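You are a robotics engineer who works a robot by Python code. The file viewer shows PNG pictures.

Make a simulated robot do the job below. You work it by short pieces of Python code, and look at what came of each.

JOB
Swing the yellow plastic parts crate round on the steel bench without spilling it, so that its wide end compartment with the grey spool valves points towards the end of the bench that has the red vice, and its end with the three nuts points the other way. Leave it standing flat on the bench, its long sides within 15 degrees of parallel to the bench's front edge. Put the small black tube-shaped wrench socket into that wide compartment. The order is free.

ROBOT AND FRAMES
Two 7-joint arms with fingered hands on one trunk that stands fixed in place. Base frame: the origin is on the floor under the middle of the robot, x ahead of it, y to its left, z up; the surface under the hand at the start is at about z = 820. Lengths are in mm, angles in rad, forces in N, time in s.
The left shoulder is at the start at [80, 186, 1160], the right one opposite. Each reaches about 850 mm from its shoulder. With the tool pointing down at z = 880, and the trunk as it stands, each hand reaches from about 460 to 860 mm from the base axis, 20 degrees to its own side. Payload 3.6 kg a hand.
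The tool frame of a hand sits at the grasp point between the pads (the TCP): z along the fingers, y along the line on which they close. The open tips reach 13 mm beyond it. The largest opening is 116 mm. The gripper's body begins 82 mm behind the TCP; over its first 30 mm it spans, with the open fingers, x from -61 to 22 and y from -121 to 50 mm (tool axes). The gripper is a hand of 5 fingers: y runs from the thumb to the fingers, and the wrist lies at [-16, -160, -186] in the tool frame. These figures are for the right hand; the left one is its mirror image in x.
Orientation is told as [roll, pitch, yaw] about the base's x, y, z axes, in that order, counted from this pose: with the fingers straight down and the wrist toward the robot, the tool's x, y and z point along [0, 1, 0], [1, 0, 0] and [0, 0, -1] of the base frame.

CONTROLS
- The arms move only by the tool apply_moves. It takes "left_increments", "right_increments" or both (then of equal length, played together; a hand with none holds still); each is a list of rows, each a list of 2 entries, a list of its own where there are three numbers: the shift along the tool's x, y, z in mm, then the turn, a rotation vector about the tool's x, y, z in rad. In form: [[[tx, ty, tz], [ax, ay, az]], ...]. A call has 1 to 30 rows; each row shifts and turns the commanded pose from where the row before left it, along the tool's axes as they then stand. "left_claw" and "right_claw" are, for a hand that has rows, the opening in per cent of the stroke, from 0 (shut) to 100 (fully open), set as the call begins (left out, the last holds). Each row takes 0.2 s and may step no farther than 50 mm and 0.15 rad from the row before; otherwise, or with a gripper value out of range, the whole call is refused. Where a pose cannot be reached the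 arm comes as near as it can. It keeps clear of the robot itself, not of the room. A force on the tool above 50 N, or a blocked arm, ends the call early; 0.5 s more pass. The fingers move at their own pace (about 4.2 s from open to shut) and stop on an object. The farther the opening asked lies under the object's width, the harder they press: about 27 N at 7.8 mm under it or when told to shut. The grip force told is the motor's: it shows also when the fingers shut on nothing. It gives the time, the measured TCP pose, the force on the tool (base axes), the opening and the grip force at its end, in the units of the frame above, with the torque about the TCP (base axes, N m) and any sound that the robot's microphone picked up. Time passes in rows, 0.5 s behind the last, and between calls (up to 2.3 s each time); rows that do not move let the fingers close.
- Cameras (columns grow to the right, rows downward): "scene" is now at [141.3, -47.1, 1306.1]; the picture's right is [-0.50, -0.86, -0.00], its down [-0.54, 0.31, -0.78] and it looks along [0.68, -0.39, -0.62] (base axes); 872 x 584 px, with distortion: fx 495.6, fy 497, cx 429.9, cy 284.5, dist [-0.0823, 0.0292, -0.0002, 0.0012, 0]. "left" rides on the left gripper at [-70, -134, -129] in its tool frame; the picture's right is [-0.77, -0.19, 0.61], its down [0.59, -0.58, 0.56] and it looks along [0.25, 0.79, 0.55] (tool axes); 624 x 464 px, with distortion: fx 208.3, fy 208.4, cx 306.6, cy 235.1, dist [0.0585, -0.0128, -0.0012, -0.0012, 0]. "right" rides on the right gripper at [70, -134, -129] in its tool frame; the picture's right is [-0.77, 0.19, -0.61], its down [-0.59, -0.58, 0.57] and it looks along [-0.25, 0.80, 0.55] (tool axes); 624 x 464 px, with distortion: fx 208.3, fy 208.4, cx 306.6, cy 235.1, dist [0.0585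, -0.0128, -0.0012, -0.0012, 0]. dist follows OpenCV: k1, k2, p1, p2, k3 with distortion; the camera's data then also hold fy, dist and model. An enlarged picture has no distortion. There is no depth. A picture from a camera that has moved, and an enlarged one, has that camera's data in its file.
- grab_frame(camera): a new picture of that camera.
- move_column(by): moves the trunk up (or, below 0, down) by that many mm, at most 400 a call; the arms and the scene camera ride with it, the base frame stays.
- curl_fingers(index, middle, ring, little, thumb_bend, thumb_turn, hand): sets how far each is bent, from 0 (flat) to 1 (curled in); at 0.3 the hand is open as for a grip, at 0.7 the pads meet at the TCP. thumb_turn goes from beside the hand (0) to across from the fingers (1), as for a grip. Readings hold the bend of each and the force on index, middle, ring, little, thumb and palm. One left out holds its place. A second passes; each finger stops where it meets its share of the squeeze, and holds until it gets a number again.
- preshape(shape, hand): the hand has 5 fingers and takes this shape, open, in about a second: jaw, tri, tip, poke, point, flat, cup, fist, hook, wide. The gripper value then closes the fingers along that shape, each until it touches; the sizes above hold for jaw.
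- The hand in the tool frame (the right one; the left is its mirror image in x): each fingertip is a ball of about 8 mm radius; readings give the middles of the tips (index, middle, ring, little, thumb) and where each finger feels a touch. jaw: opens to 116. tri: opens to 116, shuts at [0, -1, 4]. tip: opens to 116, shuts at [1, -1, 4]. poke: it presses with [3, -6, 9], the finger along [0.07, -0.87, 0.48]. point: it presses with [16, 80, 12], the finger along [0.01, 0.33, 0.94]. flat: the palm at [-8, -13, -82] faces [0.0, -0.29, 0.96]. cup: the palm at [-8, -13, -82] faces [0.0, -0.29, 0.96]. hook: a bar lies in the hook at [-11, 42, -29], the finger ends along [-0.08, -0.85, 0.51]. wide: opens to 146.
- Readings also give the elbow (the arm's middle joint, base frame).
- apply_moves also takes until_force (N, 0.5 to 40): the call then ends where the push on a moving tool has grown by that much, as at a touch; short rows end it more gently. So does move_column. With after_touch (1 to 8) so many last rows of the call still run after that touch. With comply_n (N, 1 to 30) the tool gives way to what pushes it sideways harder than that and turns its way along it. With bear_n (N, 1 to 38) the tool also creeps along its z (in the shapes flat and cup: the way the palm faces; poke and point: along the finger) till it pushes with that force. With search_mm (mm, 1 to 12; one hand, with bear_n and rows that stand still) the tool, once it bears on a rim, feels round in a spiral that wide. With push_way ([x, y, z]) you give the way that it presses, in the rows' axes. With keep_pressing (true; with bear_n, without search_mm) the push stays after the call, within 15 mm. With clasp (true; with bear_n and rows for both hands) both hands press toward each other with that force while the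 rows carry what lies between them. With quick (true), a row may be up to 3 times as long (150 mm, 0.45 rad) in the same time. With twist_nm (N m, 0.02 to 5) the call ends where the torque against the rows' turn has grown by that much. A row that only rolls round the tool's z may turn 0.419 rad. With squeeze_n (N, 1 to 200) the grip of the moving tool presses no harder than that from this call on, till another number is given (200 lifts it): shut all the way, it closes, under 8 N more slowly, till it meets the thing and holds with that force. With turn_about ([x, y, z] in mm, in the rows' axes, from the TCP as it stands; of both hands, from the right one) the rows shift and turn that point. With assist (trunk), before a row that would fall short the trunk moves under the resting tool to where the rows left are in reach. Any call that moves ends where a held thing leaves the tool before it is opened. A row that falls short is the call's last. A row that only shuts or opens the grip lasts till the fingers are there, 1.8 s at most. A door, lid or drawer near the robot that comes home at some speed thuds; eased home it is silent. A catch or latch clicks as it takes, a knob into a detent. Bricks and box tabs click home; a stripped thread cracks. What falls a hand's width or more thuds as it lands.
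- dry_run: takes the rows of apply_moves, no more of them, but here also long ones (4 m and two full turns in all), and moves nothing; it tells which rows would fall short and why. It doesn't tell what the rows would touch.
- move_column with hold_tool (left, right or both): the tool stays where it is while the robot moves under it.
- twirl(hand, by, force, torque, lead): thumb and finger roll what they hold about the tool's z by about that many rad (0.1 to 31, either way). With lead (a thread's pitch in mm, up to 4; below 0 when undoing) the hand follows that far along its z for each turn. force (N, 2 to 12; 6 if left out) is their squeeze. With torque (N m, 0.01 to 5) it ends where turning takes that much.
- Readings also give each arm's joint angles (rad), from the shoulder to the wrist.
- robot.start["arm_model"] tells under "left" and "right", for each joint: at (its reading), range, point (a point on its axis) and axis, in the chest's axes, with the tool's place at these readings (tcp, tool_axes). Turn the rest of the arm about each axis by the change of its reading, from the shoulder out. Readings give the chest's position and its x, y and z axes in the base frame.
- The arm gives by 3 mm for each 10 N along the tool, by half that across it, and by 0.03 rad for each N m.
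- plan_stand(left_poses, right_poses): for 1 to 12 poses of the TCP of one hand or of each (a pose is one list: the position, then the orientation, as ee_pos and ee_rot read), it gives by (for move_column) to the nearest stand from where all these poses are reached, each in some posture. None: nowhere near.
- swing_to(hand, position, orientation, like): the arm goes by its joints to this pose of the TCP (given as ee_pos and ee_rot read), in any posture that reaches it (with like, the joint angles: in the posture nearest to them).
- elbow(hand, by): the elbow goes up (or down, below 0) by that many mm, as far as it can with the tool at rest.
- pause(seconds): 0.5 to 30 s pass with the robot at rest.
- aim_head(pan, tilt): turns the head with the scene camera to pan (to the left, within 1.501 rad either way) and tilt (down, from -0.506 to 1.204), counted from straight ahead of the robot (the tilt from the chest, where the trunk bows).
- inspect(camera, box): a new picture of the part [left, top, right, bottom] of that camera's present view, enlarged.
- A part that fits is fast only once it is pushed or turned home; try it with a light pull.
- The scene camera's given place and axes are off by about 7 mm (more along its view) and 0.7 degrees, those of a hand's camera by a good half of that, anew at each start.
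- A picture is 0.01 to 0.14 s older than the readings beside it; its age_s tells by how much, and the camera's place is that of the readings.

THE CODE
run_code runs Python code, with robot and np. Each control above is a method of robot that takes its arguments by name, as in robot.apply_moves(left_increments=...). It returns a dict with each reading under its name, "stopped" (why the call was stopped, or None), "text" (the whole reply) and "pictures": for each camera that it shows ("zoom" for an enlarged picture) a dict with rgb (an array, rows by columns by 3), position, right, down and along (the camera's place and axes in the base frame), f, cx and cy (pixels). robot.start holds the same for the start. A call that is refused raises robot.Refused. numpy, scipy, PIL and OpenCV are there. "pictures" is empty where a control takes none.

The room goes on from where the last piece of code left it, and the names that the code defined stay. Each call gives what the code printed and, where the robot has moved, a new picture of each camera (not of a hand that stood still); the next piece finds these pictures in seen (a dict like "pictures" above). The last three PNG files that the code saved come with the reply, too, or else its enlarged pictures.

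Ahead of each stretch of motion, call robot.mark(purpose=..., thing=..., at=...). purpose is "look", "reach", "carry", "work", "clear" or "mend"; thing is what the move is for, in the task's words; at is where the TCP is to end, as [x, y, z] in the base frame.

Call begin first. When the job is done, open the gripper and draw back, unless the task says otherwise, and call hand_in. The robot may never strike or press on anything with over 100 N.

Request:
begin()

```text
The code runs in /workdir/runs/start0.
time_s: 0.0
left_ee_pos: [616.4, -7.7, 1193.0]
left_ee_rot: [0.001, 0.002, 0.001]
left_ft_force: [-0.5, 0.0, 0.2]
left_ft_torque: [0.02, -0.02, 0.02]
left_grip_width: 115.9
left_grasp_force: 0.0
left_shape: jaw
left_bend: [0.3, 0.3, 0.3, 0.3, 0.3, 0.98]
left_finger forces: [0.0, 0.1, 0.0, 0.0, 0.0, 0.0]
left_fingertips: [[-8.6, 65.5, 4.8], [10.9, 66.1, 5.1], [28.6, 65.8, 0.0], [44.1, 66.2, -19.4], [0.0, -67.0, 3.0]]
left_joint angles: [1.611, 0.379, -0.386, 1.541, 0.496, -2.009, 0.77]
left_elbow: [392.7, 187.3, 1161.3]
right_ee_pos: [414.5, -432.6, 1154.0]
right_ee_rot: [-0.001, -0.001, 0.001]
right_ft_force: [0.5, -0.1, -0.7]
right_ft_torque: [0.0, -0.01, -0.04]
right_grip_width: 115.9
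right_grasp_force: 0.1
right_shape: jaw
right_bend: [0.3, 0.3, 0.3, 0.3, 0.3, 0.98]
right_finger forces: [0.0, 0.0, 0.0, 0.0, 0.0, 0.0]
right_fingertips: [[8.4, 65.6, 5.2], [-10.7, 65.9, 4.6], [-27.9, 65.9, 0.7], [-44.0, 65.2, -19.8], [-0.2, -66.9, 4.2]]
right_joint angles: [-0.101, 1.466, 1.03, 1.977, 1.536, -1.552, 0.302]
right_elbow: [59.9, -505.3, 1133.1]
trunk travel left (down, up): [-337.0, 425.0]
chest position: [38.9, -1.6, 1145.3]
chest axes: [[0.992, 0.0004, -0.1264], [-0.0004, 1.0, 0.0004], [0.1264, -0.0003, 0.992]]
head pan, tilt: [-0.529, 0.67]
at 0 s; pictures: scene, right, left
```

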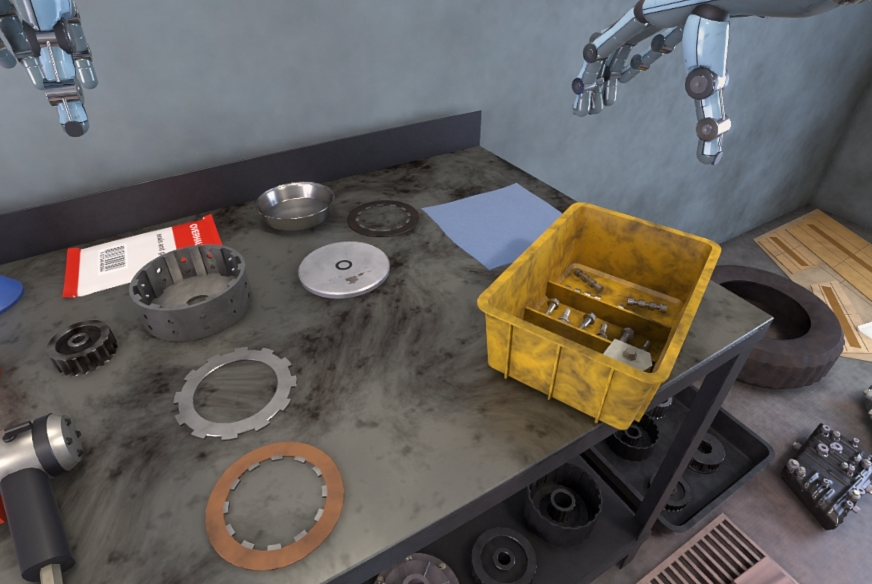

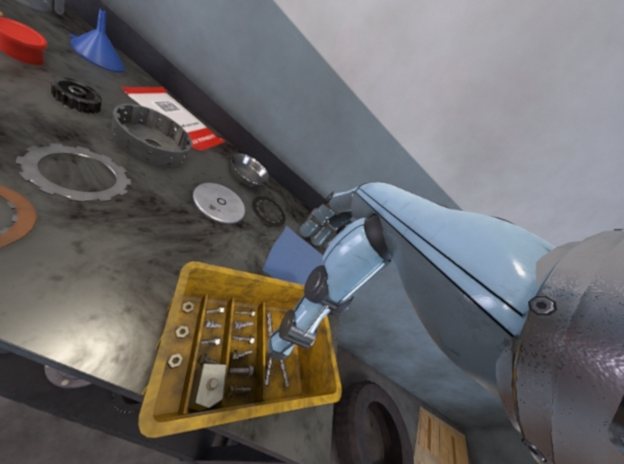

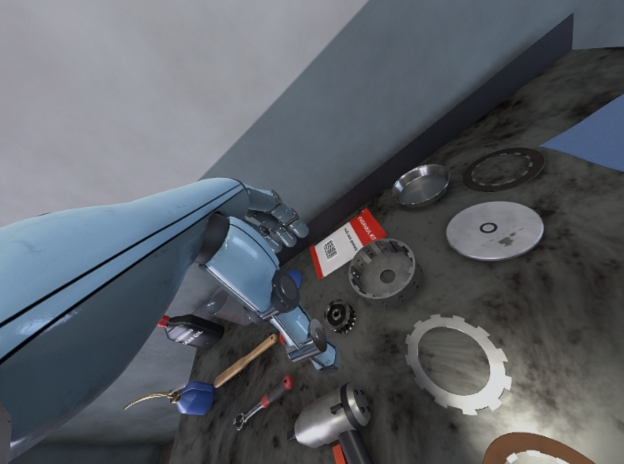

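```python
s=robot.start
for k,v in s.items():
    if k not in('pictures','text'): print(k,v)
for c,p in s['pictures'].items():
    print(c,{k:v for k,v in p.items() if k!='rgb'})
r=robot.inspect(camera='scene',box=[450,180,790,440])
r2=robot.inspect(camera='right',box=[120,240,360,450])
r3=robot.inspect(camera='left',box=[100,250,400,464])
```

```text
stopped None
time_s 0.0
left_ee_pos [616.4, -7.7, 1193.0]
left_ee_rot [0.001, 0.002, 0.001]
left_ft_force [-0.5, 0.0, 0.2]
left_ft_torque [0.02, -0.02, 0.02]
left_grip_width 115.9
left_grasp_force 0.0
left_shape jaw
left_bend [0.3, 0.3, 0.3, 0.3, 0.3, 0.98]
left_finger forces [0.0, 0.1, 0.0, 0.0, 0.0, 0.0]
left_fingertips [[-8.6, 65.5, 4.8], [10.9, 66.1, 5.1], [28.6, 65.8, 0.0], [44.1, 66.2, -19.4], [0.0, -67.0, 3.0]]
left_joint angles [1.611, 0.379, -0.386, 1.541, 0.496, -2.009, 0.77]
left_elbow [392.7, 187.3, 1161.3]
right_ee_pos [414.5, -432.6, 1154.0]
right_ee_rot [-0.001, -0.001, 0.001]
right_ft_force [0.5, -0.1, -0.7]
right_ft_torque [0.0, -0.01, -0.04]
right_grip_width 115.9
right_grasp_force 0.1
right_shape jaw
right_bend [0.3, 0.3, 0.3, 0.3, 0.3, 0.98]
right_finger forces [0.0, 0.0, 0.0, 0.0, 0.0, 0.0]
right_fingertips [[8.4, 65.6, 5.2], [-10.7, 65.9, 4.6], [-27.9, 65.9, 0.7], [-44.0, 65.2, -19.8], [-0.2, -66.9, 4.2]]
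right_joint angles [-0.101, 1.466, 1.03, 1.977, 1.536, -1.552, 0.302]
right_elbow [59.9, -505.3, 1133.1]
trunk travel left (down, up) [-337.0, 425.0]
chest position [38.9, -1.6, 1145.3]
chest axes [[0.992, 0.0004, -0.1264], [-0.0004, 1.0, 0.0004], [0.1264, -0.0003, 0.992]]
head pan, tilt [-0.529, 0.67]
arm_model {'left': {'at': [1.61111, 0.37821, -0.38642, 1.54078, 0.49567, -2.00887, 0.77039], 'range': [[-1.15192, 2.96706], [-0.40143, 2.56563], [-2.56563, 2.56563], [0.03491, 2.51327], [-2.86234, 2.86234], [-2.00713, 2.00713], [-3.00197, 3.00197]], 'point': [[19.6, 125.0, 0.0], [39.7, 186.9, 20.0], [132.9, 192.7, 25.8], [350.3, 188.0, 61.8], [381.3, 132.3, 134.5], [385.6, 8.9, 286.5], [430.8, 8.9, 255.1]], 'axis': [[0.0001, -0.9554, -0.2952], [-0.0405, -0.2949, 0.9547], [-0.9961, -0.0628, -0.0617], [0.0877, -0.772, -0.6295], [-0.0219, 0.6303, -0.776], [-0.3966, -0.718, -0.572], [-0.8218, -0.0001, 0.5699]], 'slides': [False, False, False, False, False, False, False], 'tcp': [568.0, -7.3, 121.9], 'tool_axes': [[-0.0004, 1.0, -0.0004], [0.992, 0.0004, 0.1264], [0.1264, -0.0004, -0.992]]}, 'right': {'at': [-0.10175, 1.4666, 1.02922, 1.97833, 1.53519, -1.55142, 0.30107], 'range': [[-1.15192, 2.96706], [-0.40143, 2.56563], [-2.56563, 2.56563], [0.03491, 2.51327], [-2.86234, 2.86234], [-2.00713, 2.00713], [-3.00197, 3.00197]], 'point': [[19.6, -124.2, 0.1], [17.6, -192.2, 0.3], [13.8, -285.2, -9.3], [22.4, -505.4, -8.2], [79.7, -505.8, 69.6], [189.4, -447.6, 221.1], [234.6, -447.6, 189.8]], 'axis': [[-0.0001, -0.9552, 0.2959], [-0.9949, 0.0301, 0.0967], [-0.04, -0.994, -0.1017], [-0.8046, -0.0283, 0.5932], [0.5599, 0.2971, 0.7735], [0.1693, -0.9548, 0.2442], [0.8218, 0.0, -0.5698]], 'slides': [False, False, False, False, False, False, False], 'tcp': [371.8, -431.5, 56.5], 'tool_axes':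 [[-0.0003, 1.0, -0.0005], [0.992, 0.0004, 0.1264], [0.1264, -0.0004, -0.992]]}}
scene {'position': array([ 141.3,  -47.1, 1306.1]), 'right': array([-5.038e-01, -8.638e-01, -2.000e-04]), 'down': array([-0.5369,  0.3133, -0.7833]), 'along': array([ 0.6767, -0.3946, -0.6216]), 'f': 495.6, 'cx': 429.9, 'cy': 284.5, 'fy': 497.0, 'dist': array([-0.0823,  0.0292, -0.0002,  0.0012,  0.    ]), 'model': 'radial', 'age_s': 0.053}
right {'position': array([ 280.9, -361.9, 1283.2]), 'right': array([ 0.1881, -0.7687,  0.6112]), 'down': array([-0.5776, -0.5899, -0.5642]), 'along': array([ 0.7944, -0.247 , -0.5549]), 'f': 208.3, 'cx': 306.6, 'cy': 235.1, 'fy': 208.4, 'dist': array([ 0.0585, -0.0128, -0.0012, -0.0012,  0.    ]), 'model': 'radial', 'age_s': 0.049}
left {'position': array([ 484.4,  -77.8, 1321.1]), 'right': array([-0.1858, -0.7687, -0.6121]), 'down': array([-0.5779,  0.5893, -0.5647]), 'along': array([ 0.7947,  0.2487, -0.5537]), 'f': 208.3, 'cx': 306.6, 'cy': 235.1, 'fy': 208.4, 'dist': array([ 0.0585, -0.0128, -0.0012, -0.0012,  0.    ]), 'model': 'radial', 'age_s': 0.026}
at 0 s; pictures: 002_zoom.png, 003_zoom.png, 004_zoom.png
```

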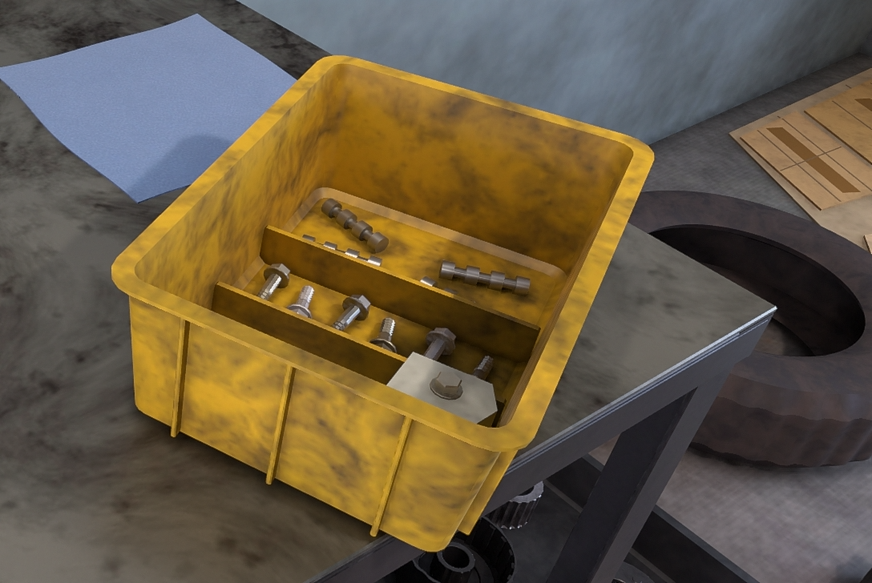

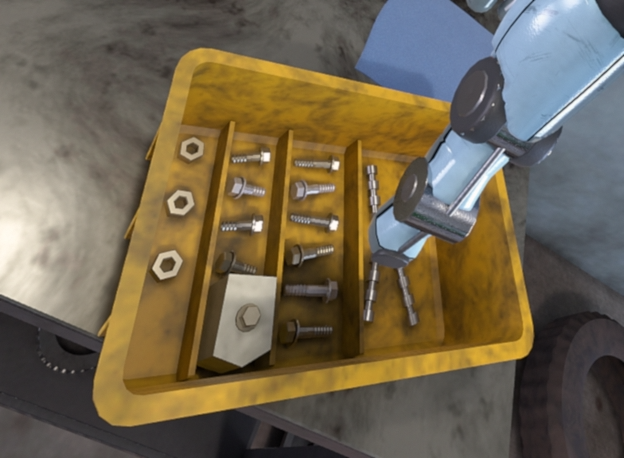

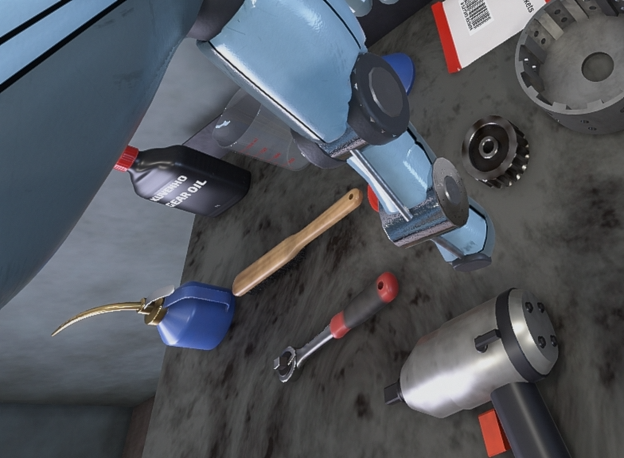

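```python
P0={c:p for c,p in robot.start['pictures'].items()}
Z0={'scene':r['pictures']['zoom'],'right':r2['pictures']['zoom'],'left':r3['pictures']['zoom']}
robot.mark(purpose='look',thing='red vice and wrench socket',at=[616.4,-7.7,1193.0])
r=robot.aim_head(pan=0.55,tilt=0.67)
print(r['text'])
```

```text
time_s: 1.7
left_ee_pos: [616.4, -7.9, 1193.0]
left_ee_rot: [0.001, 0.002, 0.001]
left_ft_force: [-0.5, -0.1, 0.2]
left_ft_torque: [-0.01, 0.03, 0.05]
left_grip_width: 115.9
left_grasp_force: 0.1
left_shape: jaw
left_bend: [0.3, 0.3, 0.3, 0.3, 0.3, 0.98]
left_finger forces: [0.0, 0.0, 0.0, 0.0, 0.1, 0.0]
left_fingertips: [[-8.6, 65.5, 4.8], [10.9, 66.1, 5.1], [28.6, 65.8, 0.0], [44.1, 66.2, -19.4], [0.0, -67.0, 3.0]]
left_joint angles: [1.611, 0.379, -0.386, 1.541, 0.496, -2.009, 0.77]
left_elbow: [392.7, 187.3, 1161.3]
right_ee_pos: [414.4, -432.7, 1154.0]
right_ee_rot: [-0.001, -0.001, 0.001]
right_ft_force: [0.4, 0.4, -0.6]
right_ft_torque: [-0.01, 0.02, -0.02]
right_grip_width: 115.9
right_grasp_force: 0.0
right_shape: jaw
right_bend: [0.3, 0.3, 0.3, 0.3, 0.3, 0.98]
right_finger forces: [0.0, 0.1, 0.0, 0.1, 0.0, 0.0]
right_fingertips: [[8.4, 65.6, 5.2], [-10.7, 65.9, 4.6], [-27.9, 65.9, 0.7], [-44.0, 65.2, -19.8], [-0.2, -66.9, 4.2]]
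right_joint angles: [-0.101, 1.466, 1.03, 1.977, 1.536, -1.552, 0.302]
right_elbow: [59.2, -506.9, 1133.0]
trunk travel left (down, up): [-337.0, 425.0]
chest position: [38.9, -1.6, 1145.3]
chest axes: [[0.992, 0.0, -0.1264], [0.0, 1.0, 0.0004], [0.1264, -0.0004, 0.992]]
head pan, tilt: [0.55, 0.67]
at 2 s; pictures: scene
```

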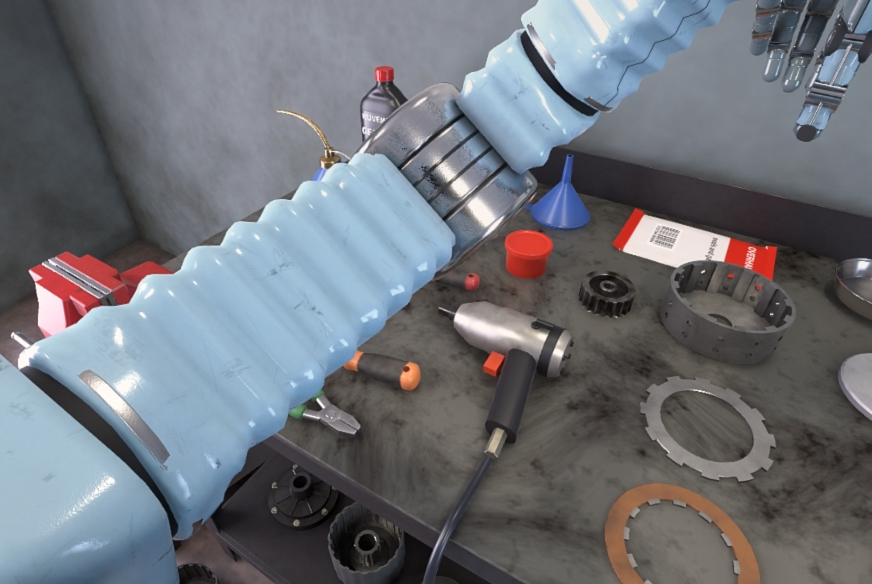

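```python
P1=seen['scene']
a=robot.inspect(camera='right',box=[0,0,200,150])
b=robot.inspect(camera='left',box=[140,340,330,464])
c=robot.inspect(camera='scene',box=[240,220,560,470])
```

```text
at 2 s; pictures: 007_zoom.png, 008_zoom.png, 009_zoom.png
```

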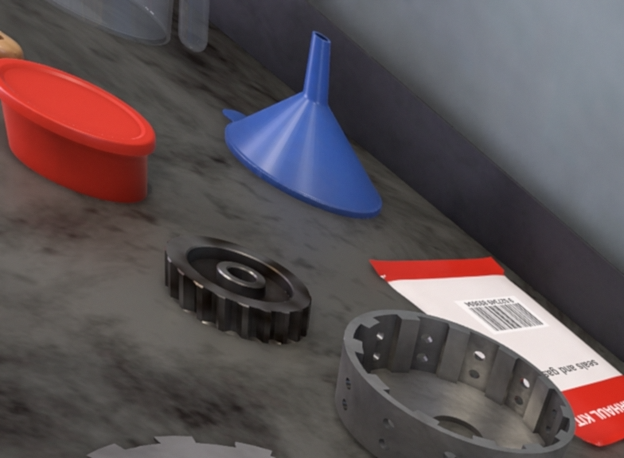

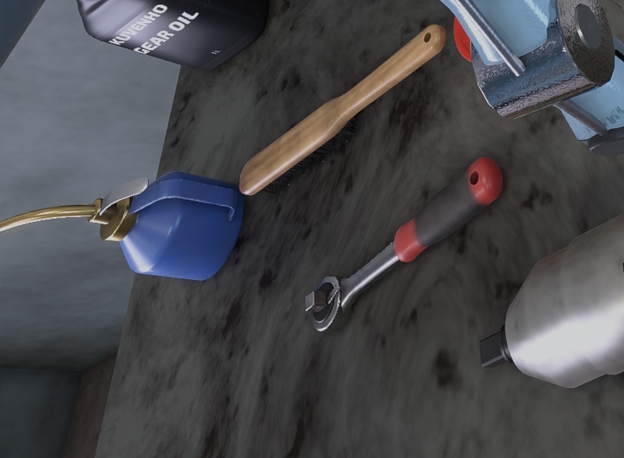

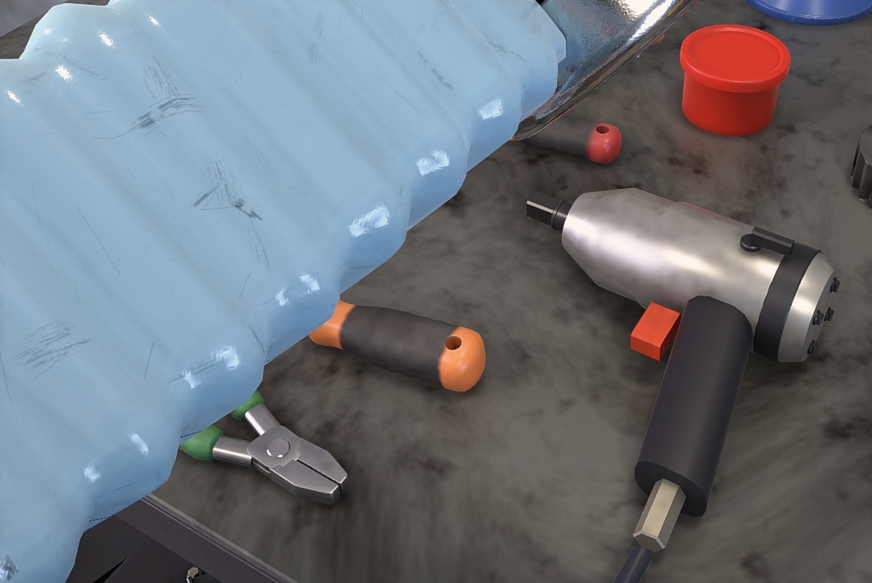

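```python
import cv2
from PIL import Image
from scipy.spatial.transform import Rotation as Rot
def KD(p):
    K=np.array([[p['f'],0,p['cx']],[0,p.get('fy',p['f']),p['cy']],[0,0,1.]])
    d=np.array(p.get('dist',np.zeros(5)),float) if p.get('dist',None) is not None else np.zeros(5)
    return K,d
def Rc(p): return np.array([p['right'],p['down'],p['along']],float)
def proj(p,X):
    X=np.atleast_2d(np.array(X,float)); K,d=KD(p)
    c=(X-p['position'])@Rc(p).T
    x=c[:,0]/c[:,2]; y=c[:,1]/c[:,2]; r2=x*x+y*y
    k=1+d[0]*r2+d[1]*r2**2+d[4]*r2**3
    xd=x*k+2*d[2]*x*y+d[3]*(r2+2*x*x); yd=y*k+d[2]*(r2+2*y*y)+2*d[3]*x*y
    uv=np.stack([K[0,0]*xd+K[0,2],K[1,1]*yd+K[1,2]],1)
    uv[(c[:,2]<=0)|(r2>4.2)]=-1e4
    return uv
def ray(p,uv):
    K,d=KD(p)
    n=cv2.undistortPointsIter(np.array([[uv]],float),K,d,None,None,(3,100,1e-9))[0,0]
    v=Rc(p).T@np.array([n[0],n[1],1]); return v/np.linalg.norm(v)
def onz(p,uv,z):
    v=ray(p,uv); return p['position']+v*(z-p['position'][2])/v[2]
def tri(obs):
    A=np.zeros((3,3));b=np.zeros(3)
    for p,uv in obs:
        v=ray(p,uv);M=np.eye(3)-np.outer(v,v);A+=M;b+=M@p['position']
    X=np.linalg.solve(A,b)
    return X,[float(np.linalg.norm(np.cross(X-p['position'],ray(p,uv)))) for p,uv in obs]
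def ortho(p,z=820,xr=(200,1150),yr=(-900,1000),s=0.6,grid=100):
    W=int((yr[1]-yr[0])*s);H=int((xr[1]-xr[0])*s)
    u,v=np.meshgrid(np.arange(W),np.arange(H))
    X=np.stack([xr[1]-v/s,yr[1]-u/s,np.full(u.shape,z)],-1).reshape(-1,3)
    uv=proj(p,X).reshape(H,W,2).astype(np.float32)
    im=cv2.remap(np.ascontiguousarray(p['rgb']),uv[...,0],uv[...,1],cv2.INTER_LINEAR)
    if grid:
        for x in range(int(np.ceil(xr[0]/grid))*grid,xr[1],grid):
            vv=int((xr[1]-x)*s); cv2.line(im,(0,vv),(8,vv),(0,255,0),1); cv2.putText(im,str(x),(10,vv+4),0,0.35,(0,255,0),1)
            for y in range(int(np.ceil(yr[0]/grid))*grid,yr[1],grid):
                cv2.circle(im,(int((yr[1]-y)*s),vv),1,(0,255,0),-1)
        for y in range(int(np.ceil(yr[0]/grid))*grid,yr[1],grid):
            uu=int((yr[1]-y)*s); cv2.putText(im,str(y),(uu-12,12),0,0.35,(0,255,0),1)
    return im
def save(im,n): Image.fromarray(im).save(n)
save(ortho(P0['scene']),'o1.png'); save(ortho(P1),'o2.png'); save(np.vstack([ortho(P0['right'],s=0.5),ortho(P0['left'],s=0.5)]),'o3.png')
```

```text
at 2 s; pictures: o1.png, o2.png, o3.png
```

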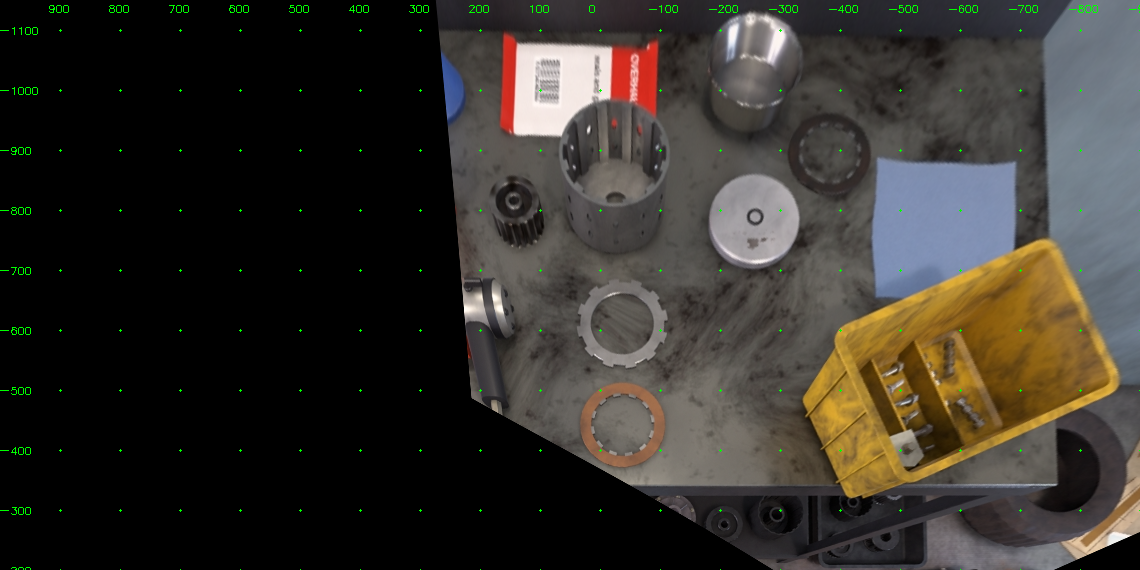

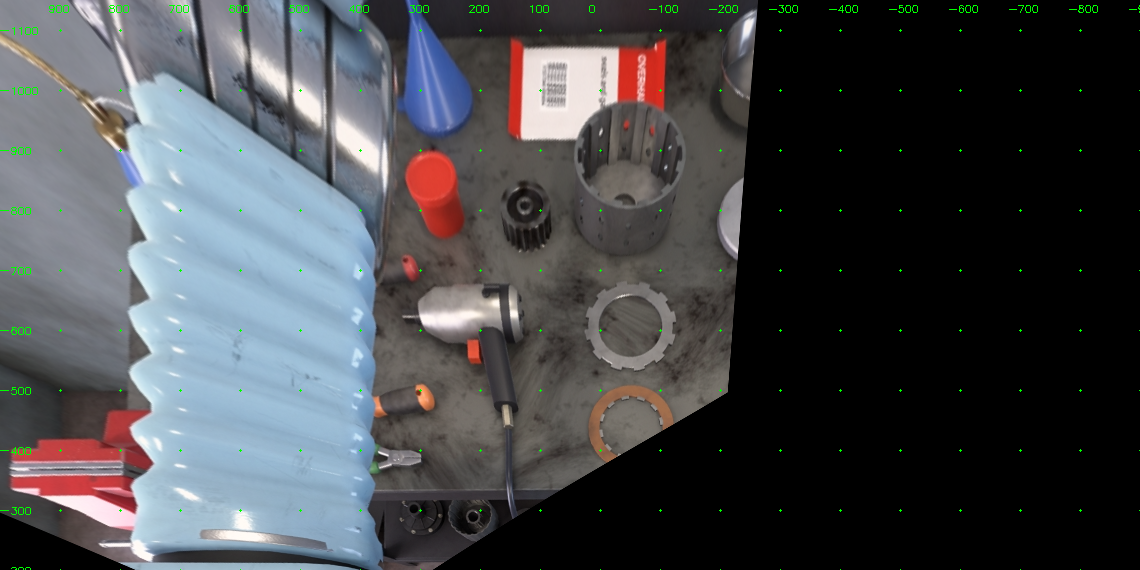

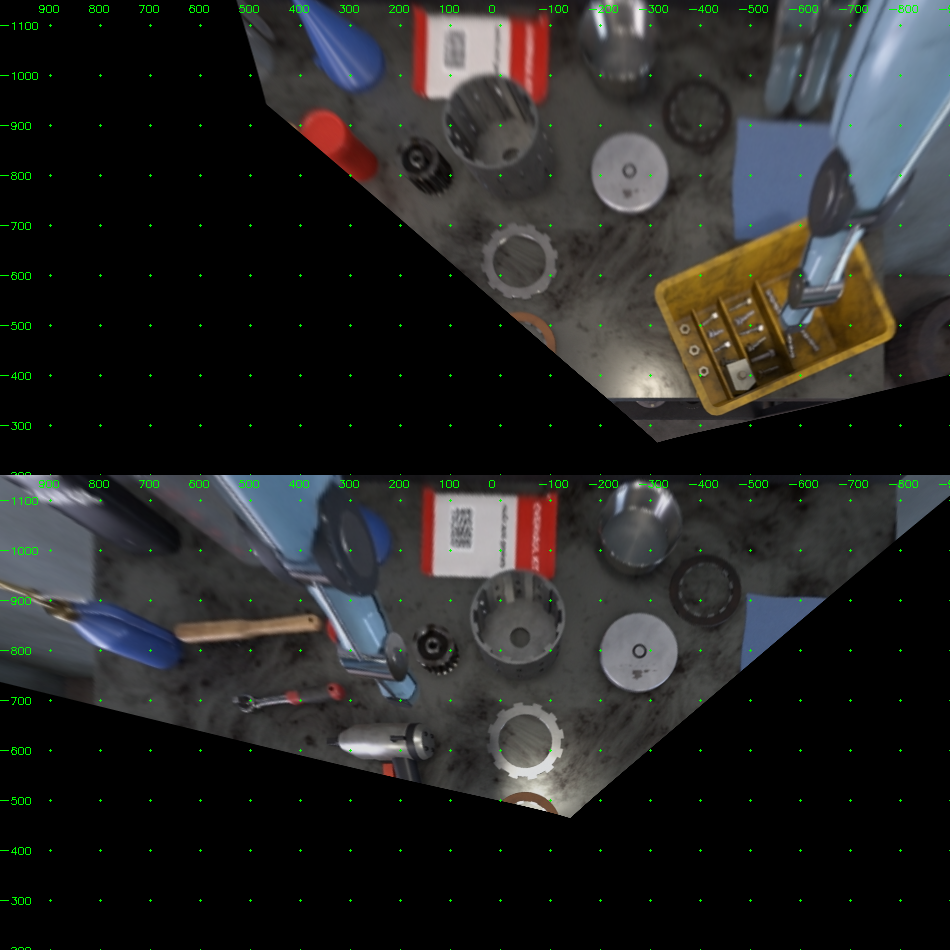

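```python
a=robot.inspect(camera='left',box=[380,140,570,280])
b=robot.inspect(camera='left',box=[300,230,440,345])
c=robot.inspect(camera='scene',box=[0,220,260,400])
print(tri([(P0['scene'],(343.5,264.5)),(P0['right'],(221,201)),(P0['left'],(488.5,227.5))]))
```

```text
(array([ 786.89365659, -263.24698723,  832.44953297]), [11.193595491067176, 5.449128465262918, 9.7503121979577])
at 2 s; pictures: 010_zoom.png, 011_zoom.png, 012_zoom.png
```

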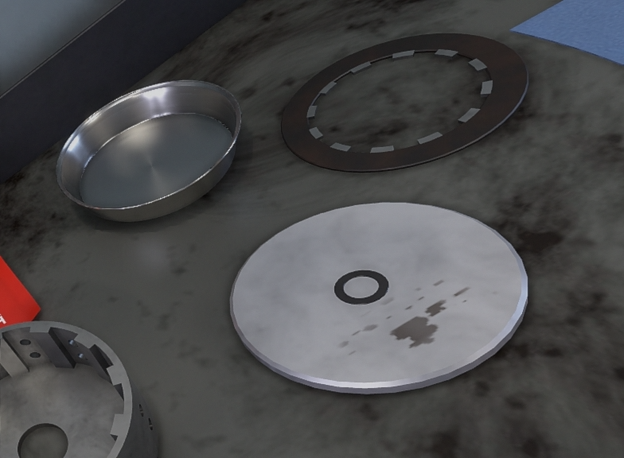

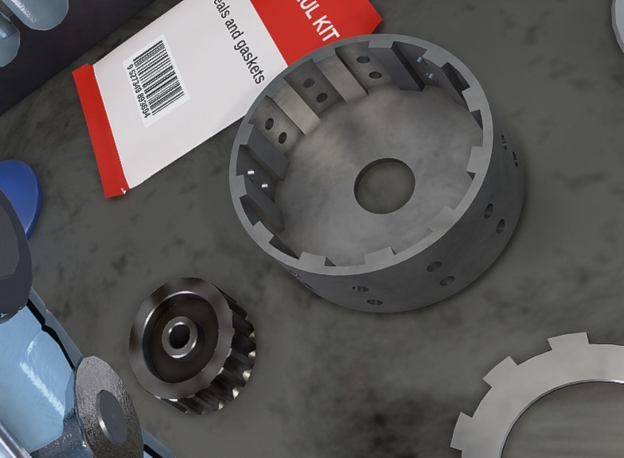

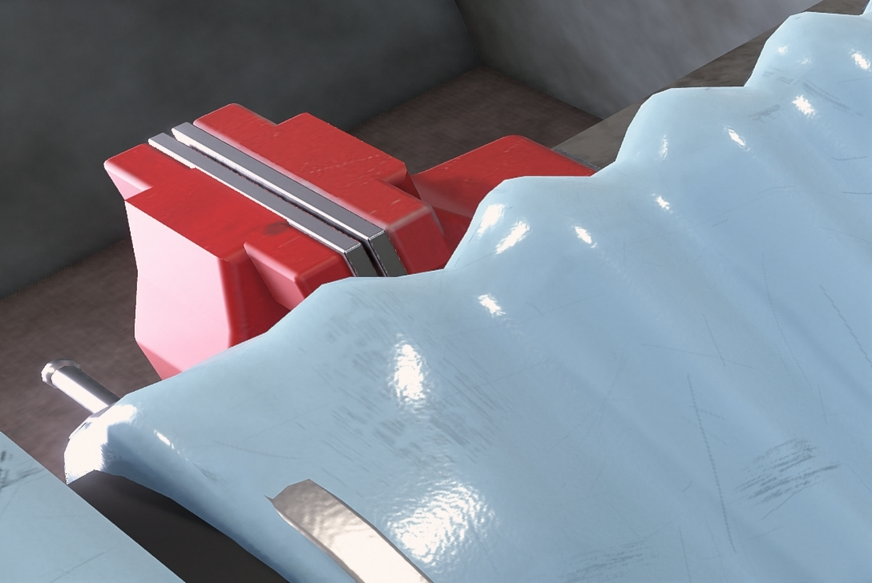

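```python
Za=robot.inspect(camera='right',box=[170,215,320,325])['pictures']['zoom']
Zb=robot.inspect(camera='right',box=[220,340,380,464])['pictures']['zoom']
Zc=robot.inspect(camera='right',box=[120,335,265,445])['pictures']['zoom']
```

```text
at 2 s; pictures: 013_zoom.png, 014_zoom.png, 015_zoom.png
```

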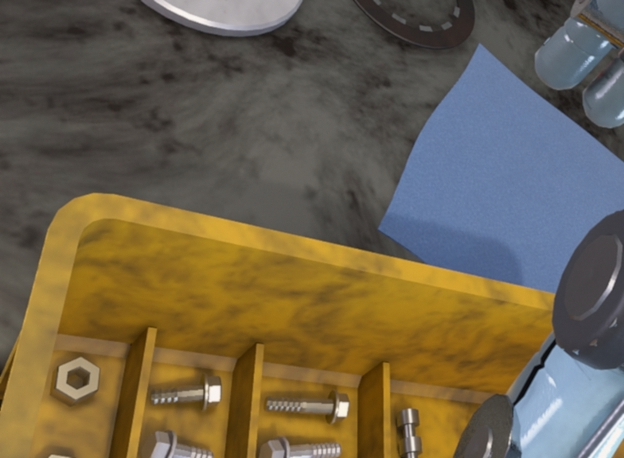

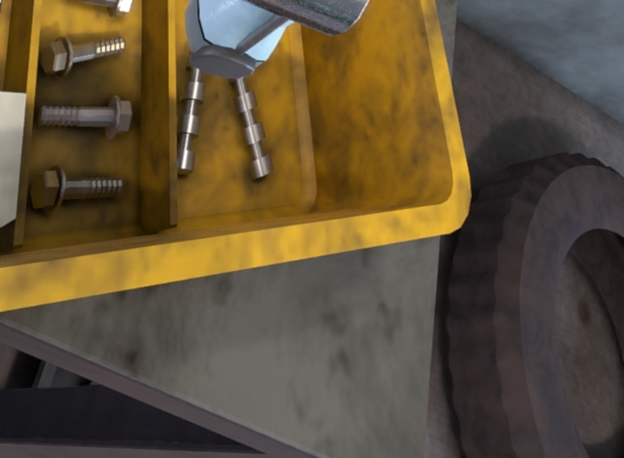

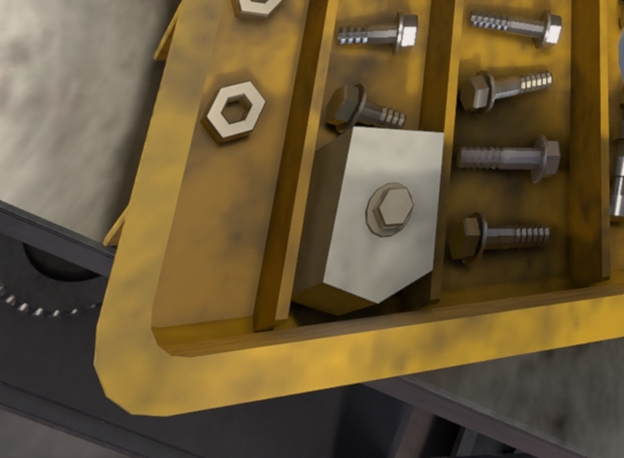

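```python
from scipy.optimize import least_squares
def inter(a,b,c,d):
    l1=np.cross([*a,1],[*b,1]);l2=np.cross([*c,1],[*d,1]);p=np.cross(l1,l2);return tuple(p[:2]/p[2])
S=dict(F=((125,251),(312,66)),W=((350,57),(630,136)),N=((652,165),(534,433)),U=((130,291),(480,444)))
Rr=dict(F=((215,50),(445,103)),W=((533,325),(506,190)),N=((130,426),(515,359)),U=((175,75),(96,385)))
C={}
for k in ['FU','FW','NW','NU']:
    a=inter(*S[k[0]],*S[k[1]]);b=inter(*Rr[k[0]],*Rr[k[1]])
    C[k],e=tri([(Z0['scene'],a),(Z0['right'],b)]);print(k,C[k].round(1),np.round(e,1), onz(Z0['scene'],a,940).round(1),onz(Z0['right'],b,940).round(1))
for a,b in [('FU','FW'),('NU','NW'),('FU','NU'),('FW','NW')]:
    d=C[b]-C[a];print(a,b,np.linalg.norm(d),np.degrees(np.arctan2(d[1],d[0])))
print('block bolt',tri([(Z0['scene'],(448,380)),(Z0['right'],(250,316))]))
print('cloth corner',tri([(Z0['scene'],(137,202)),(Za,(379,229))]))
print('cloth corner2',tri([(P0['scene'],(421,208)),(Za,(480,44)),(P0['left'],(541,147))]))
big=cv2.resize(P0['scene']['rgb'][0:180,560:760],None,fx=4,fy=4,interpolation=cv2.INTER_CUBIC)
def Rtool(rpy):
    return Rot.from_euler('xyz',rpy).as_matrix()@np.array([[0,1,0],[1,0,0],[0,0,-1.]]).T
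def tips(r,h): return np.array(r[h+'_ee_pos'])+np.array(r[h+'_fingertips'])@Rtool(r[h+'_ee_rot']).T
for uv in proj(P0['scene'],tips(robot.start,'right')): cv2.circle(big,(int((uv[0]-560+.5)*4),int((uv[1]+.5)*4)),3,(255,0,0),-1)
big2=cv2.resize(P0['scene']['rgb'][0:180,0:120],None,fx=4,fy=4,interpolation=cv2.INTER_CUBIC)
for uv in proj(P0['scene'],tips(robot.start,'left')): cv2.circle(big2,(int((uv[0]+.5)*4),int((uv[1]+.5)*4)),3,(255,0,0),-1)
big3=cv2.resize(P1['rgb'][0:180,740:872],None,fx=4,fy=4,interpolation=cv2.INTER_CUBIC)
for uv in proj(P1,tips(robot.start,'left')): cv2.circle(big3,(int((uv[0]-740+.5)*4),int((uv[1]+.5)*4)),3,(255,0,0),-1)
save(np.hstack([big,big2,big3]),'t.png')
```

```text
FU [ 508.7 -315.7  920.1] [4.1 4.1] [ 484.7 -301.5  940. ] [ 500.6 -316.9  940. ]
FW [ 648.3 -621.1  910.3] [3.3 3.3] [ 605.7 -576.4  940. ] [ 623.1 -600.8  940. ]
NW [ 437.2 -713.1  913.7] [3.8 3.8] [ 414.1 -669.7  940. ] [ 429.4 -686.9  940. ]
NU [ 302.2 -409.2  919.3] [3.5 3.5] [ 290.5 -391.1  940. ] [ 304.  -405.3  940. ]
FU FW 335.9730341162052 -65.42471780186163
NU NW 332.58649765326425 -66.03760596624006
FU NU 226.65969230973096 -155.64022789599002
FW NW 230.27757776980135 -156.46004031452816
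block bolt (array([ 386.14265483, -474.31394568,  864.14885134]), [4.115489217036895, 4.1154892170369095])
cloth corner (array([ 681.80875888, -475.69025329,  801.96025461]), [5.529221789088863, 5.52922178908883])
cloth corner2 (array([ 899.91731375, -475.61002297,  823.21881751]), [12.93907657713231, 5.654548030407617, 9.62505950494919])
at 2 s; pictures: t.png
```

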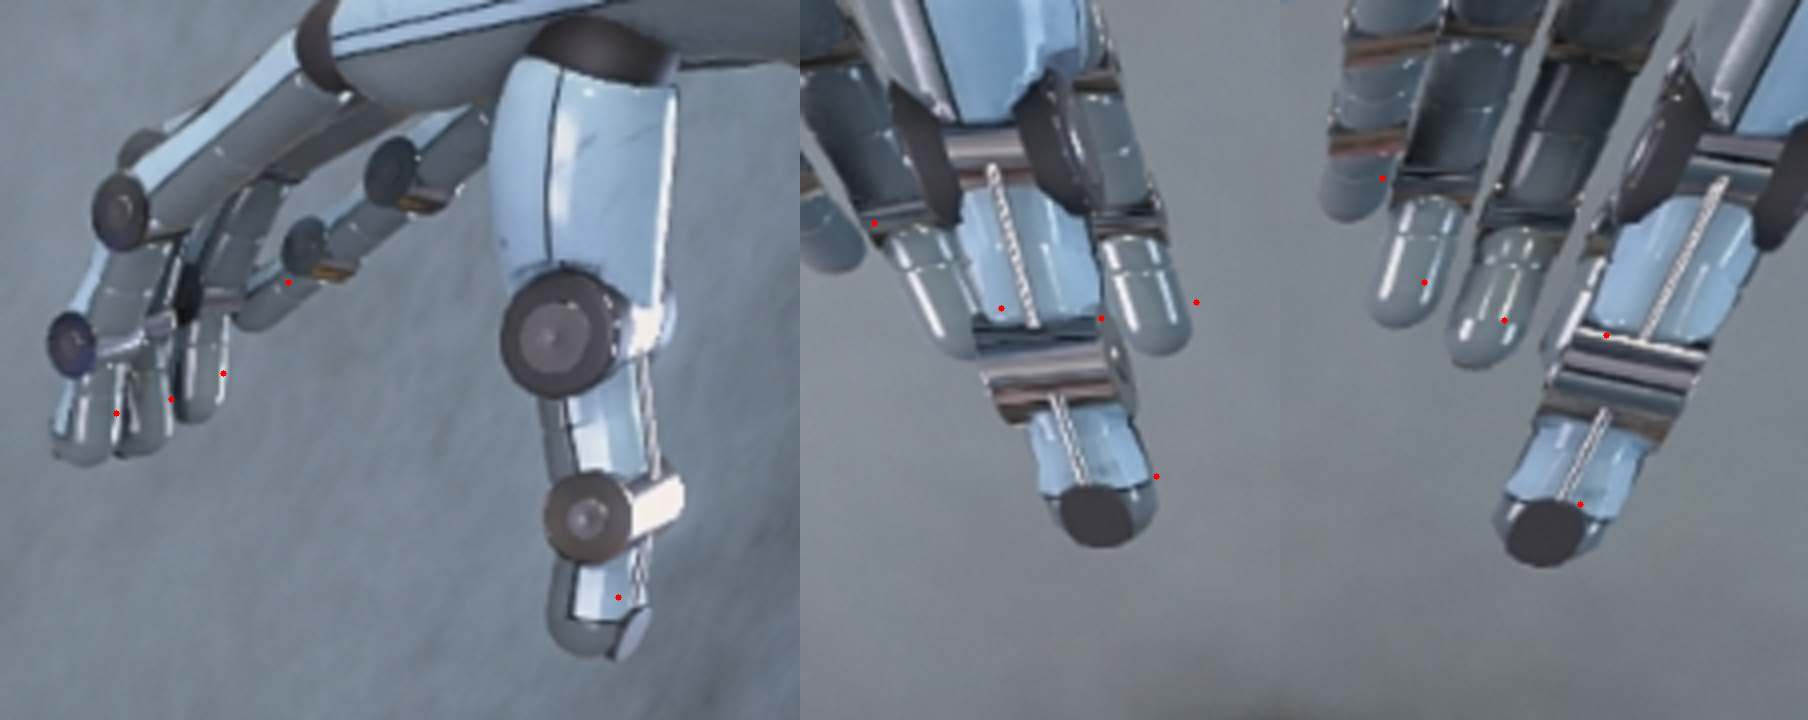

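```python
AM=robot.start['arm_model']
last=r
def chest(r): return np.array(r['chest position']),np.array(r['chest axes']).T
def fk(h,q,ch=None):
    m=AM[h];R=np.eye(3);t=np.zeros(3);pts=[]
    for i in range(7):
        p=np.array(m['point'][i]);a=np.array(m['axis'][i]);a=a/np.linalg.norm(a)
        pts.append(R@p+t)
        th=q[i]-m['at'][i];K=np.array([[0,-a[2],a[1]],[a[2],0,-a[0]],[-a[1],a[0],0]])
        Ri=np.eye(3)+np.sin(th)*K+(1-np.cos(th))*K@K
        t=t+R@(p-Ri@p);R=R@Ri
    P=R@np.array(m['tcp'])+t;RT=R@np.array(m['tool_axes']).T
    c,Rch=ch if ch is not None else chest(last)
    return Rch@P+c,Rch@RT,np.array(pts)@Rch.T+c
def ik(h,P,R,q0,ch=None,w=1.0):
    rg=np.array(AM[h]['range']);q0=np.clip(q0,rg[:,0]+1e-3,rg[:,1]-1e-3)
    def f(q):
        p,Rr,_=fk(h,q,ch)
        return np.r_[p-P,300*Rot.from_matrix(Rr@R.T).as_rotvec(),w*(q-q0)]
    s=least_squares(f,q0,bounds=(rg[:,0],rg[:,1]),max_nfev=60)
    return s.x,np.linalg.norm(s.fun[:6])
np.set_printoptions(precision=3,suppress=True,linewidth=160)
for h in ['left','right']:
    p,R_,pts=fk(h,last[h+'_joint angles']);print(p,'\n',R_,'\n',pts)
for q0 in [last['left_joint angles'],[-0.101,1.466,-1.03,1.977,-1.536,-1.552,-0.302]]:
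  for P in [[414,432,1154],[450,420,1080]]:
    q,e=ik('left',np.array(P),Rtool([0,0,0]),np.array(q0));print(q,e,fk('left',q)[2][[3,5]].round())
def rows_to(poses,P,R):
    rows=[]
    for p,Rn in poses:
        rows.append([(R.T@(np.array(p)-P)).tolist(),Rot.from_matrix(R.T@Rn).as_rotvec().tolist()]);P=np.array(p,float);R=Rn
    return rows
from scipy.spatial.transform import Slerp
def line(P0_,R0,P1_,R1,step=40,astep=0.12,n=None,ease=True):
    P0_=np.array(P0_,float);P1_=np.array(P1_,float)
    d=np.linalg.norm(P1_-P0_);rv=Rot.from_matrix(R1@R0.T).as_rotvec()
    k=1.5 if ease else 1
    n=n or max(1,int(np.ceil(k*max(d/step,np.linalg.norm(rv)/astep))))
    ts=np.arange(1,n+1)/n
    if ease: ts=ts*ts*(3-2*ts)
    return [(P0_+t*(P1_-P0_),Rot.from_rotvec(t*rv).as_matrix()@R0) for t in ts]
def cur(h): return np.array(last[h+'_ee_pos'],float),Rtool(last[h+'_ee_rot'])
Pc,Rc_=cur('left')
rows=rows_to(line(Pc,Rc_,[450,420,1120],Rtool([0,0,0]),step=48),Pc,Rc_)
d=robot.dry_run(left_increments=rows);print(d)
```

```text
[ 617.82    -8.545 1194.56 ] 
 [[-0.001  1.     0.   ]
 [ 1.     0.001 -0.   ]
 [ 0.     0.    -1.   ]] 
 [[  58.343  123.4   1142.873]
 [  80.81   185.293 1160.195]
 [ 173.994  191.164 1154.182]
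 [ 394.208  186.631 1162.449]
 [ 434.164  130.953 1230.659]
 [ 457.677    7.56  1380.901]
 [ 498.547    7.58  1344.04 ]]
[ 414.791 -433.294 1154.529] 
 [[ 0.001  1.     0.001]
 [ 1.    -0.001  0.003]
 [ 0.003  0.001 -1.   ]] 
 [[  58.356 -125.8   1142.872]
 [  56.412 -193.801 1143.293]
 [  51.444 -286.792 1134.152]
 [  60.117 -506.992 1133.955]
 [ 126.689 -507.591 1203.987]
 [ 254.512 -449.777 1340.71 ]
 [ 295.419 -449.712 1303.975]]
[ 0.502  1.197  0.835  2.002  1.28  -2.007  0.224] 0.013184967378174579 [[ 162.  480. 1068.]
 [ 254.  448. 1340.]]
[ 0.523  0.916  0.766  2.089  1.018 -2.007  0.098] 0.010446464812904434 [[ 190.  438.  994.]
 [ 290.  436. 1266.]]
[ 0.502  1.197  0.835  2.002  1.28  -2.007  0.224] 0.016615382364808938 [[ 162.  480. 1068.]
 [ 254.  448. 1340.]]
[ 0.523  0.916  0.766  2.089  1.018 -2.007  0.098] 0.01552174132557816 [[ 190.  438.  994.]
 [ 290.  436. 1266.]]
{'stopped': None, 'text': 'every row is in reach\nleft fingertips at the last pose, as now bent (base frame): [[517.0, 411.0, 1115.0], [517.0, 430.0, 1115.0], [517.0, 448.0, 1120.0], [517.0, 464.0, 1140.0], [384.0, 420.0, 1116.0]]', 'every row is in reach': '', 'left fingertips at the last pose, as now bent (base frame)': [[517.0, 411.0, 1115.0], [517.0, 430.0, 1115.0], [517.0, 448.0, 1120.0], [517.0, 464.0, 1140.0], [384.0, 420.0, 1116.0]], 'pictures': {}}
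at 2 s; pictures: scene
```

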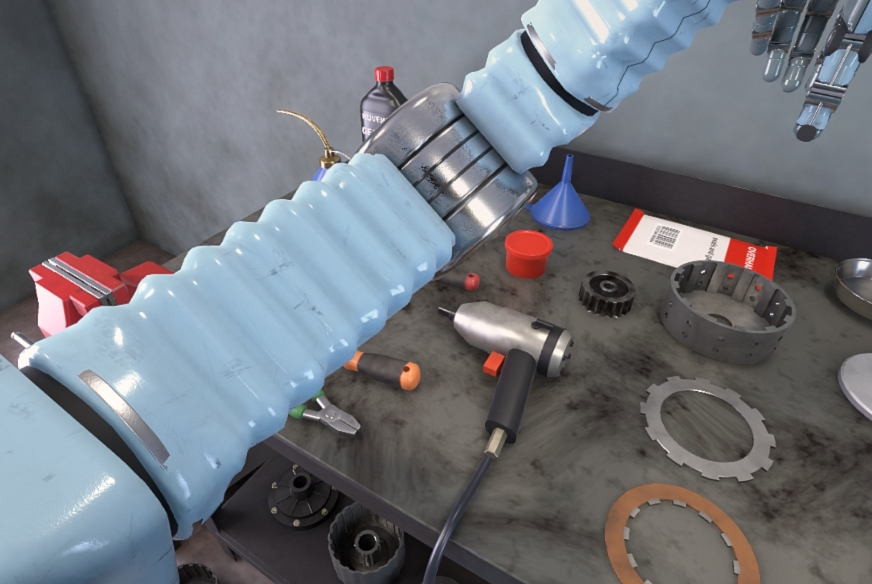

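```python
L_disc=a['pictures']['zoom'] if isinstance(a,dict) else robot.inspect(camera='left',box=[380,140,570,280])['pictures']['zoom']
L_drum=robot.inspect(camera='left',box=[300,230,440,345])['pictures']['zoom']
R_gear=robot.inspect(camera='right',box=[0,0,200,150])['pictures']['zoom']
S1_tip=robot.inspect(camera='scene',box=[700,35,872,150])['pictures']['zoom']
S1_drum=robot.inspect(camera='scene',box=[560,195,810,365])['pictures']['zoom']
L_tip=robot.inspect(camera='left',box=[170,190,410,380])['pictures']['zoom']
def mark(p,X,col=(255,0,0),im=None):
    im=p['rgb'].copy() if im is None else im
    for uv in proj(p,X):
        if abs(uv[0])<5000: cv2.circle(im,(int(round(uv[0])),int(round(uv[1]))),2,col,-1)
    return im
save(mark(S1_tip,tips(last,'left')),'a.png');save(S1_drum['rgb'],'b.png');save(mark(L_tip,tips(last,'left')),'c.png')
print({k:v for k,v in S1_tip.items() if k!='rgb'}); print({k:v for k,v in P1.items() if k!='rgb'})
```

```text
{'position': array([ 140.2,   47.9, 1306.1]), 'right': array([ 0.523, -0.852, -0.001]), 'down': array([-0.53 , -0.325, -0.784]), 'along': array([ 0.668,  0.41 , -0.621]), 'f': 2281.9, 'cx': -1276.4, 'cy': 1213.7, 'age_s': 0.044}
{'position': array([ 140.2,   47.9, 1306.1]), 'right': array([ 0.523, -0.852, -0.001]), 'down': array([-0.53 , -0.325, -0.784]), 'along': array([ 0.668,  0.41 , -0.621]), 'f': 495.6, 'cx': 429.9, 'cy': 284.5, 'fy': 497.0, 'dist': array([-0.082,  0.029, -0.   ,  0.001,  0.   ]), 'model': 'radial', 'age_s': 0.044}
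at 2 s; pictures: a.png, b.png, c.png
```

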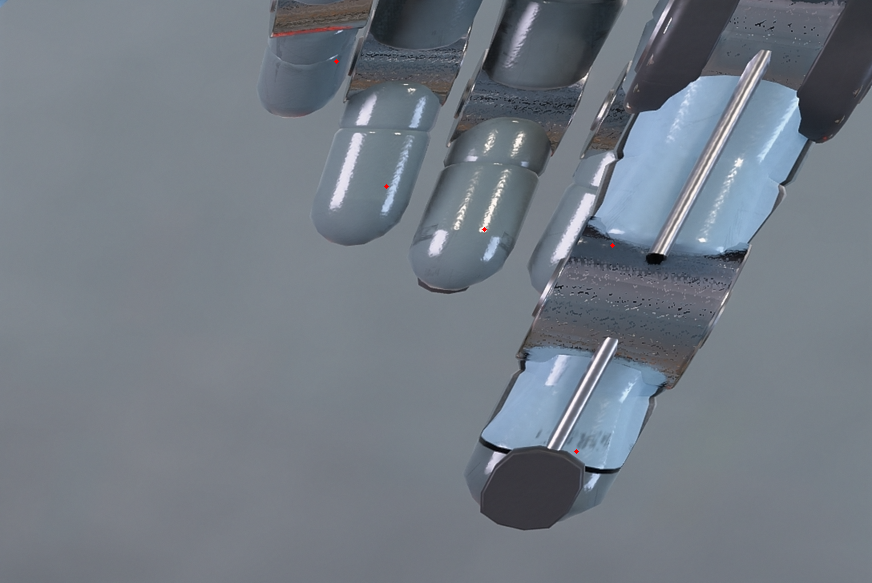

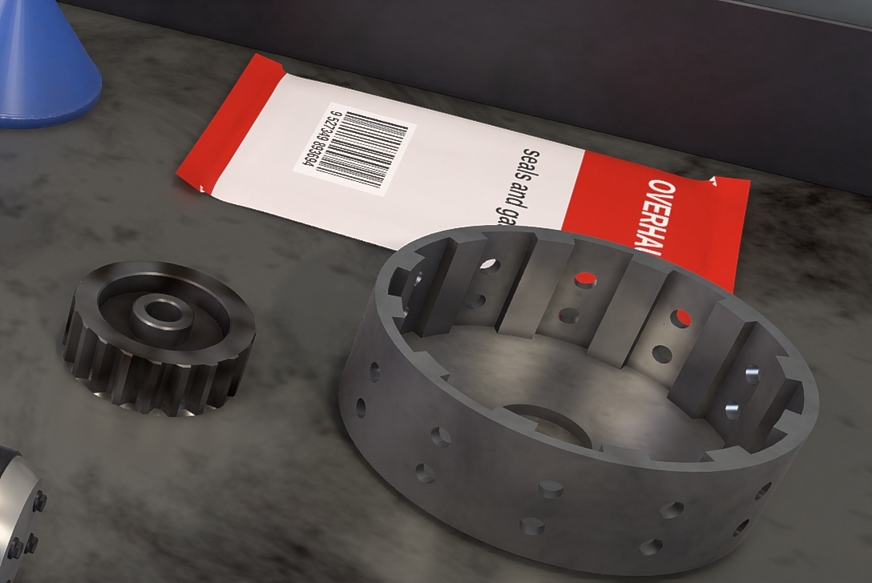

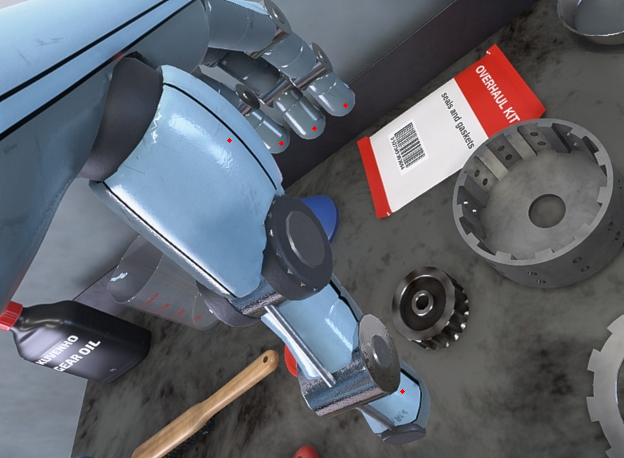

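```python
robot.mark(purpose='look',thing='yellow parts crate',at=[414.5,-432.6,1154.0])
last=robot.aim_head(pan=-0.8,tilt=0.72)
P2=robot.grab_frame(camera='scene')['pictures']['scene']
print(proj(P2,tips(last,'right')), proj(P2,[C[k] for k in C]))
```

```text
[[425.059  62.089]
 [438.172  57.169]
 [449.793  49.588]
 [461.513  25.498]
 [543.114  93.132]] [[344.961 277.46 ]
 [436.837 159.955]
 [574.988 182.906]
 [534.289 324.587]]
at 4 s; pictures: scene
```

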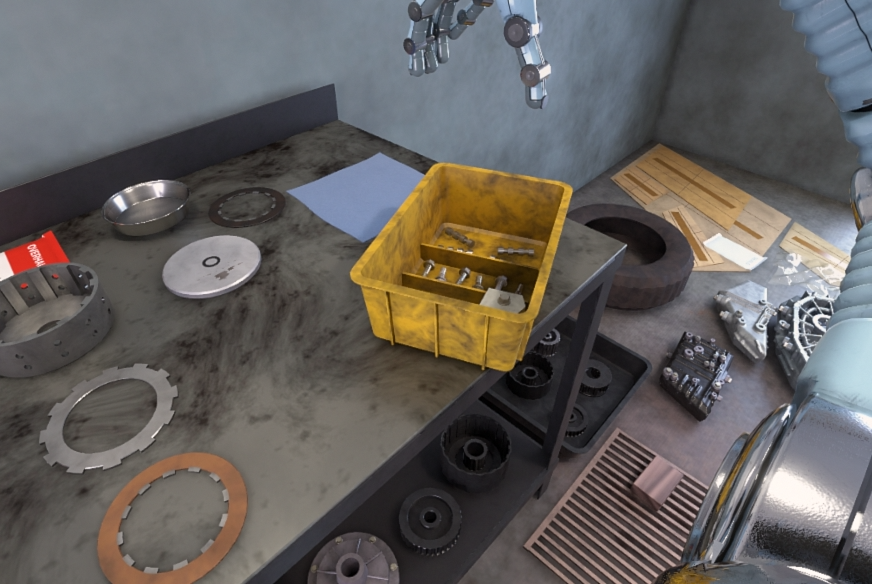

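```python
S2_tip=robot.inspect(camera='scene',box=[385,0,575,127])['pictures']['zoom']
S2_disc=robot.inspect(camera='scene',box=[150,135,400,305])['pictures']['zoom']
S2_crate=robot.inspect(camera='scene',box=[310,150,650,380])['pictures']['zoom']
save(mark(S2_tip,tips(last,'right')),'a.png');save(S2_disc['rgb'],'b.png');save(S2_crate['rgb'],'c.png')
```

```text
at 4 s; pictures: a.png, b.png, c.png
```

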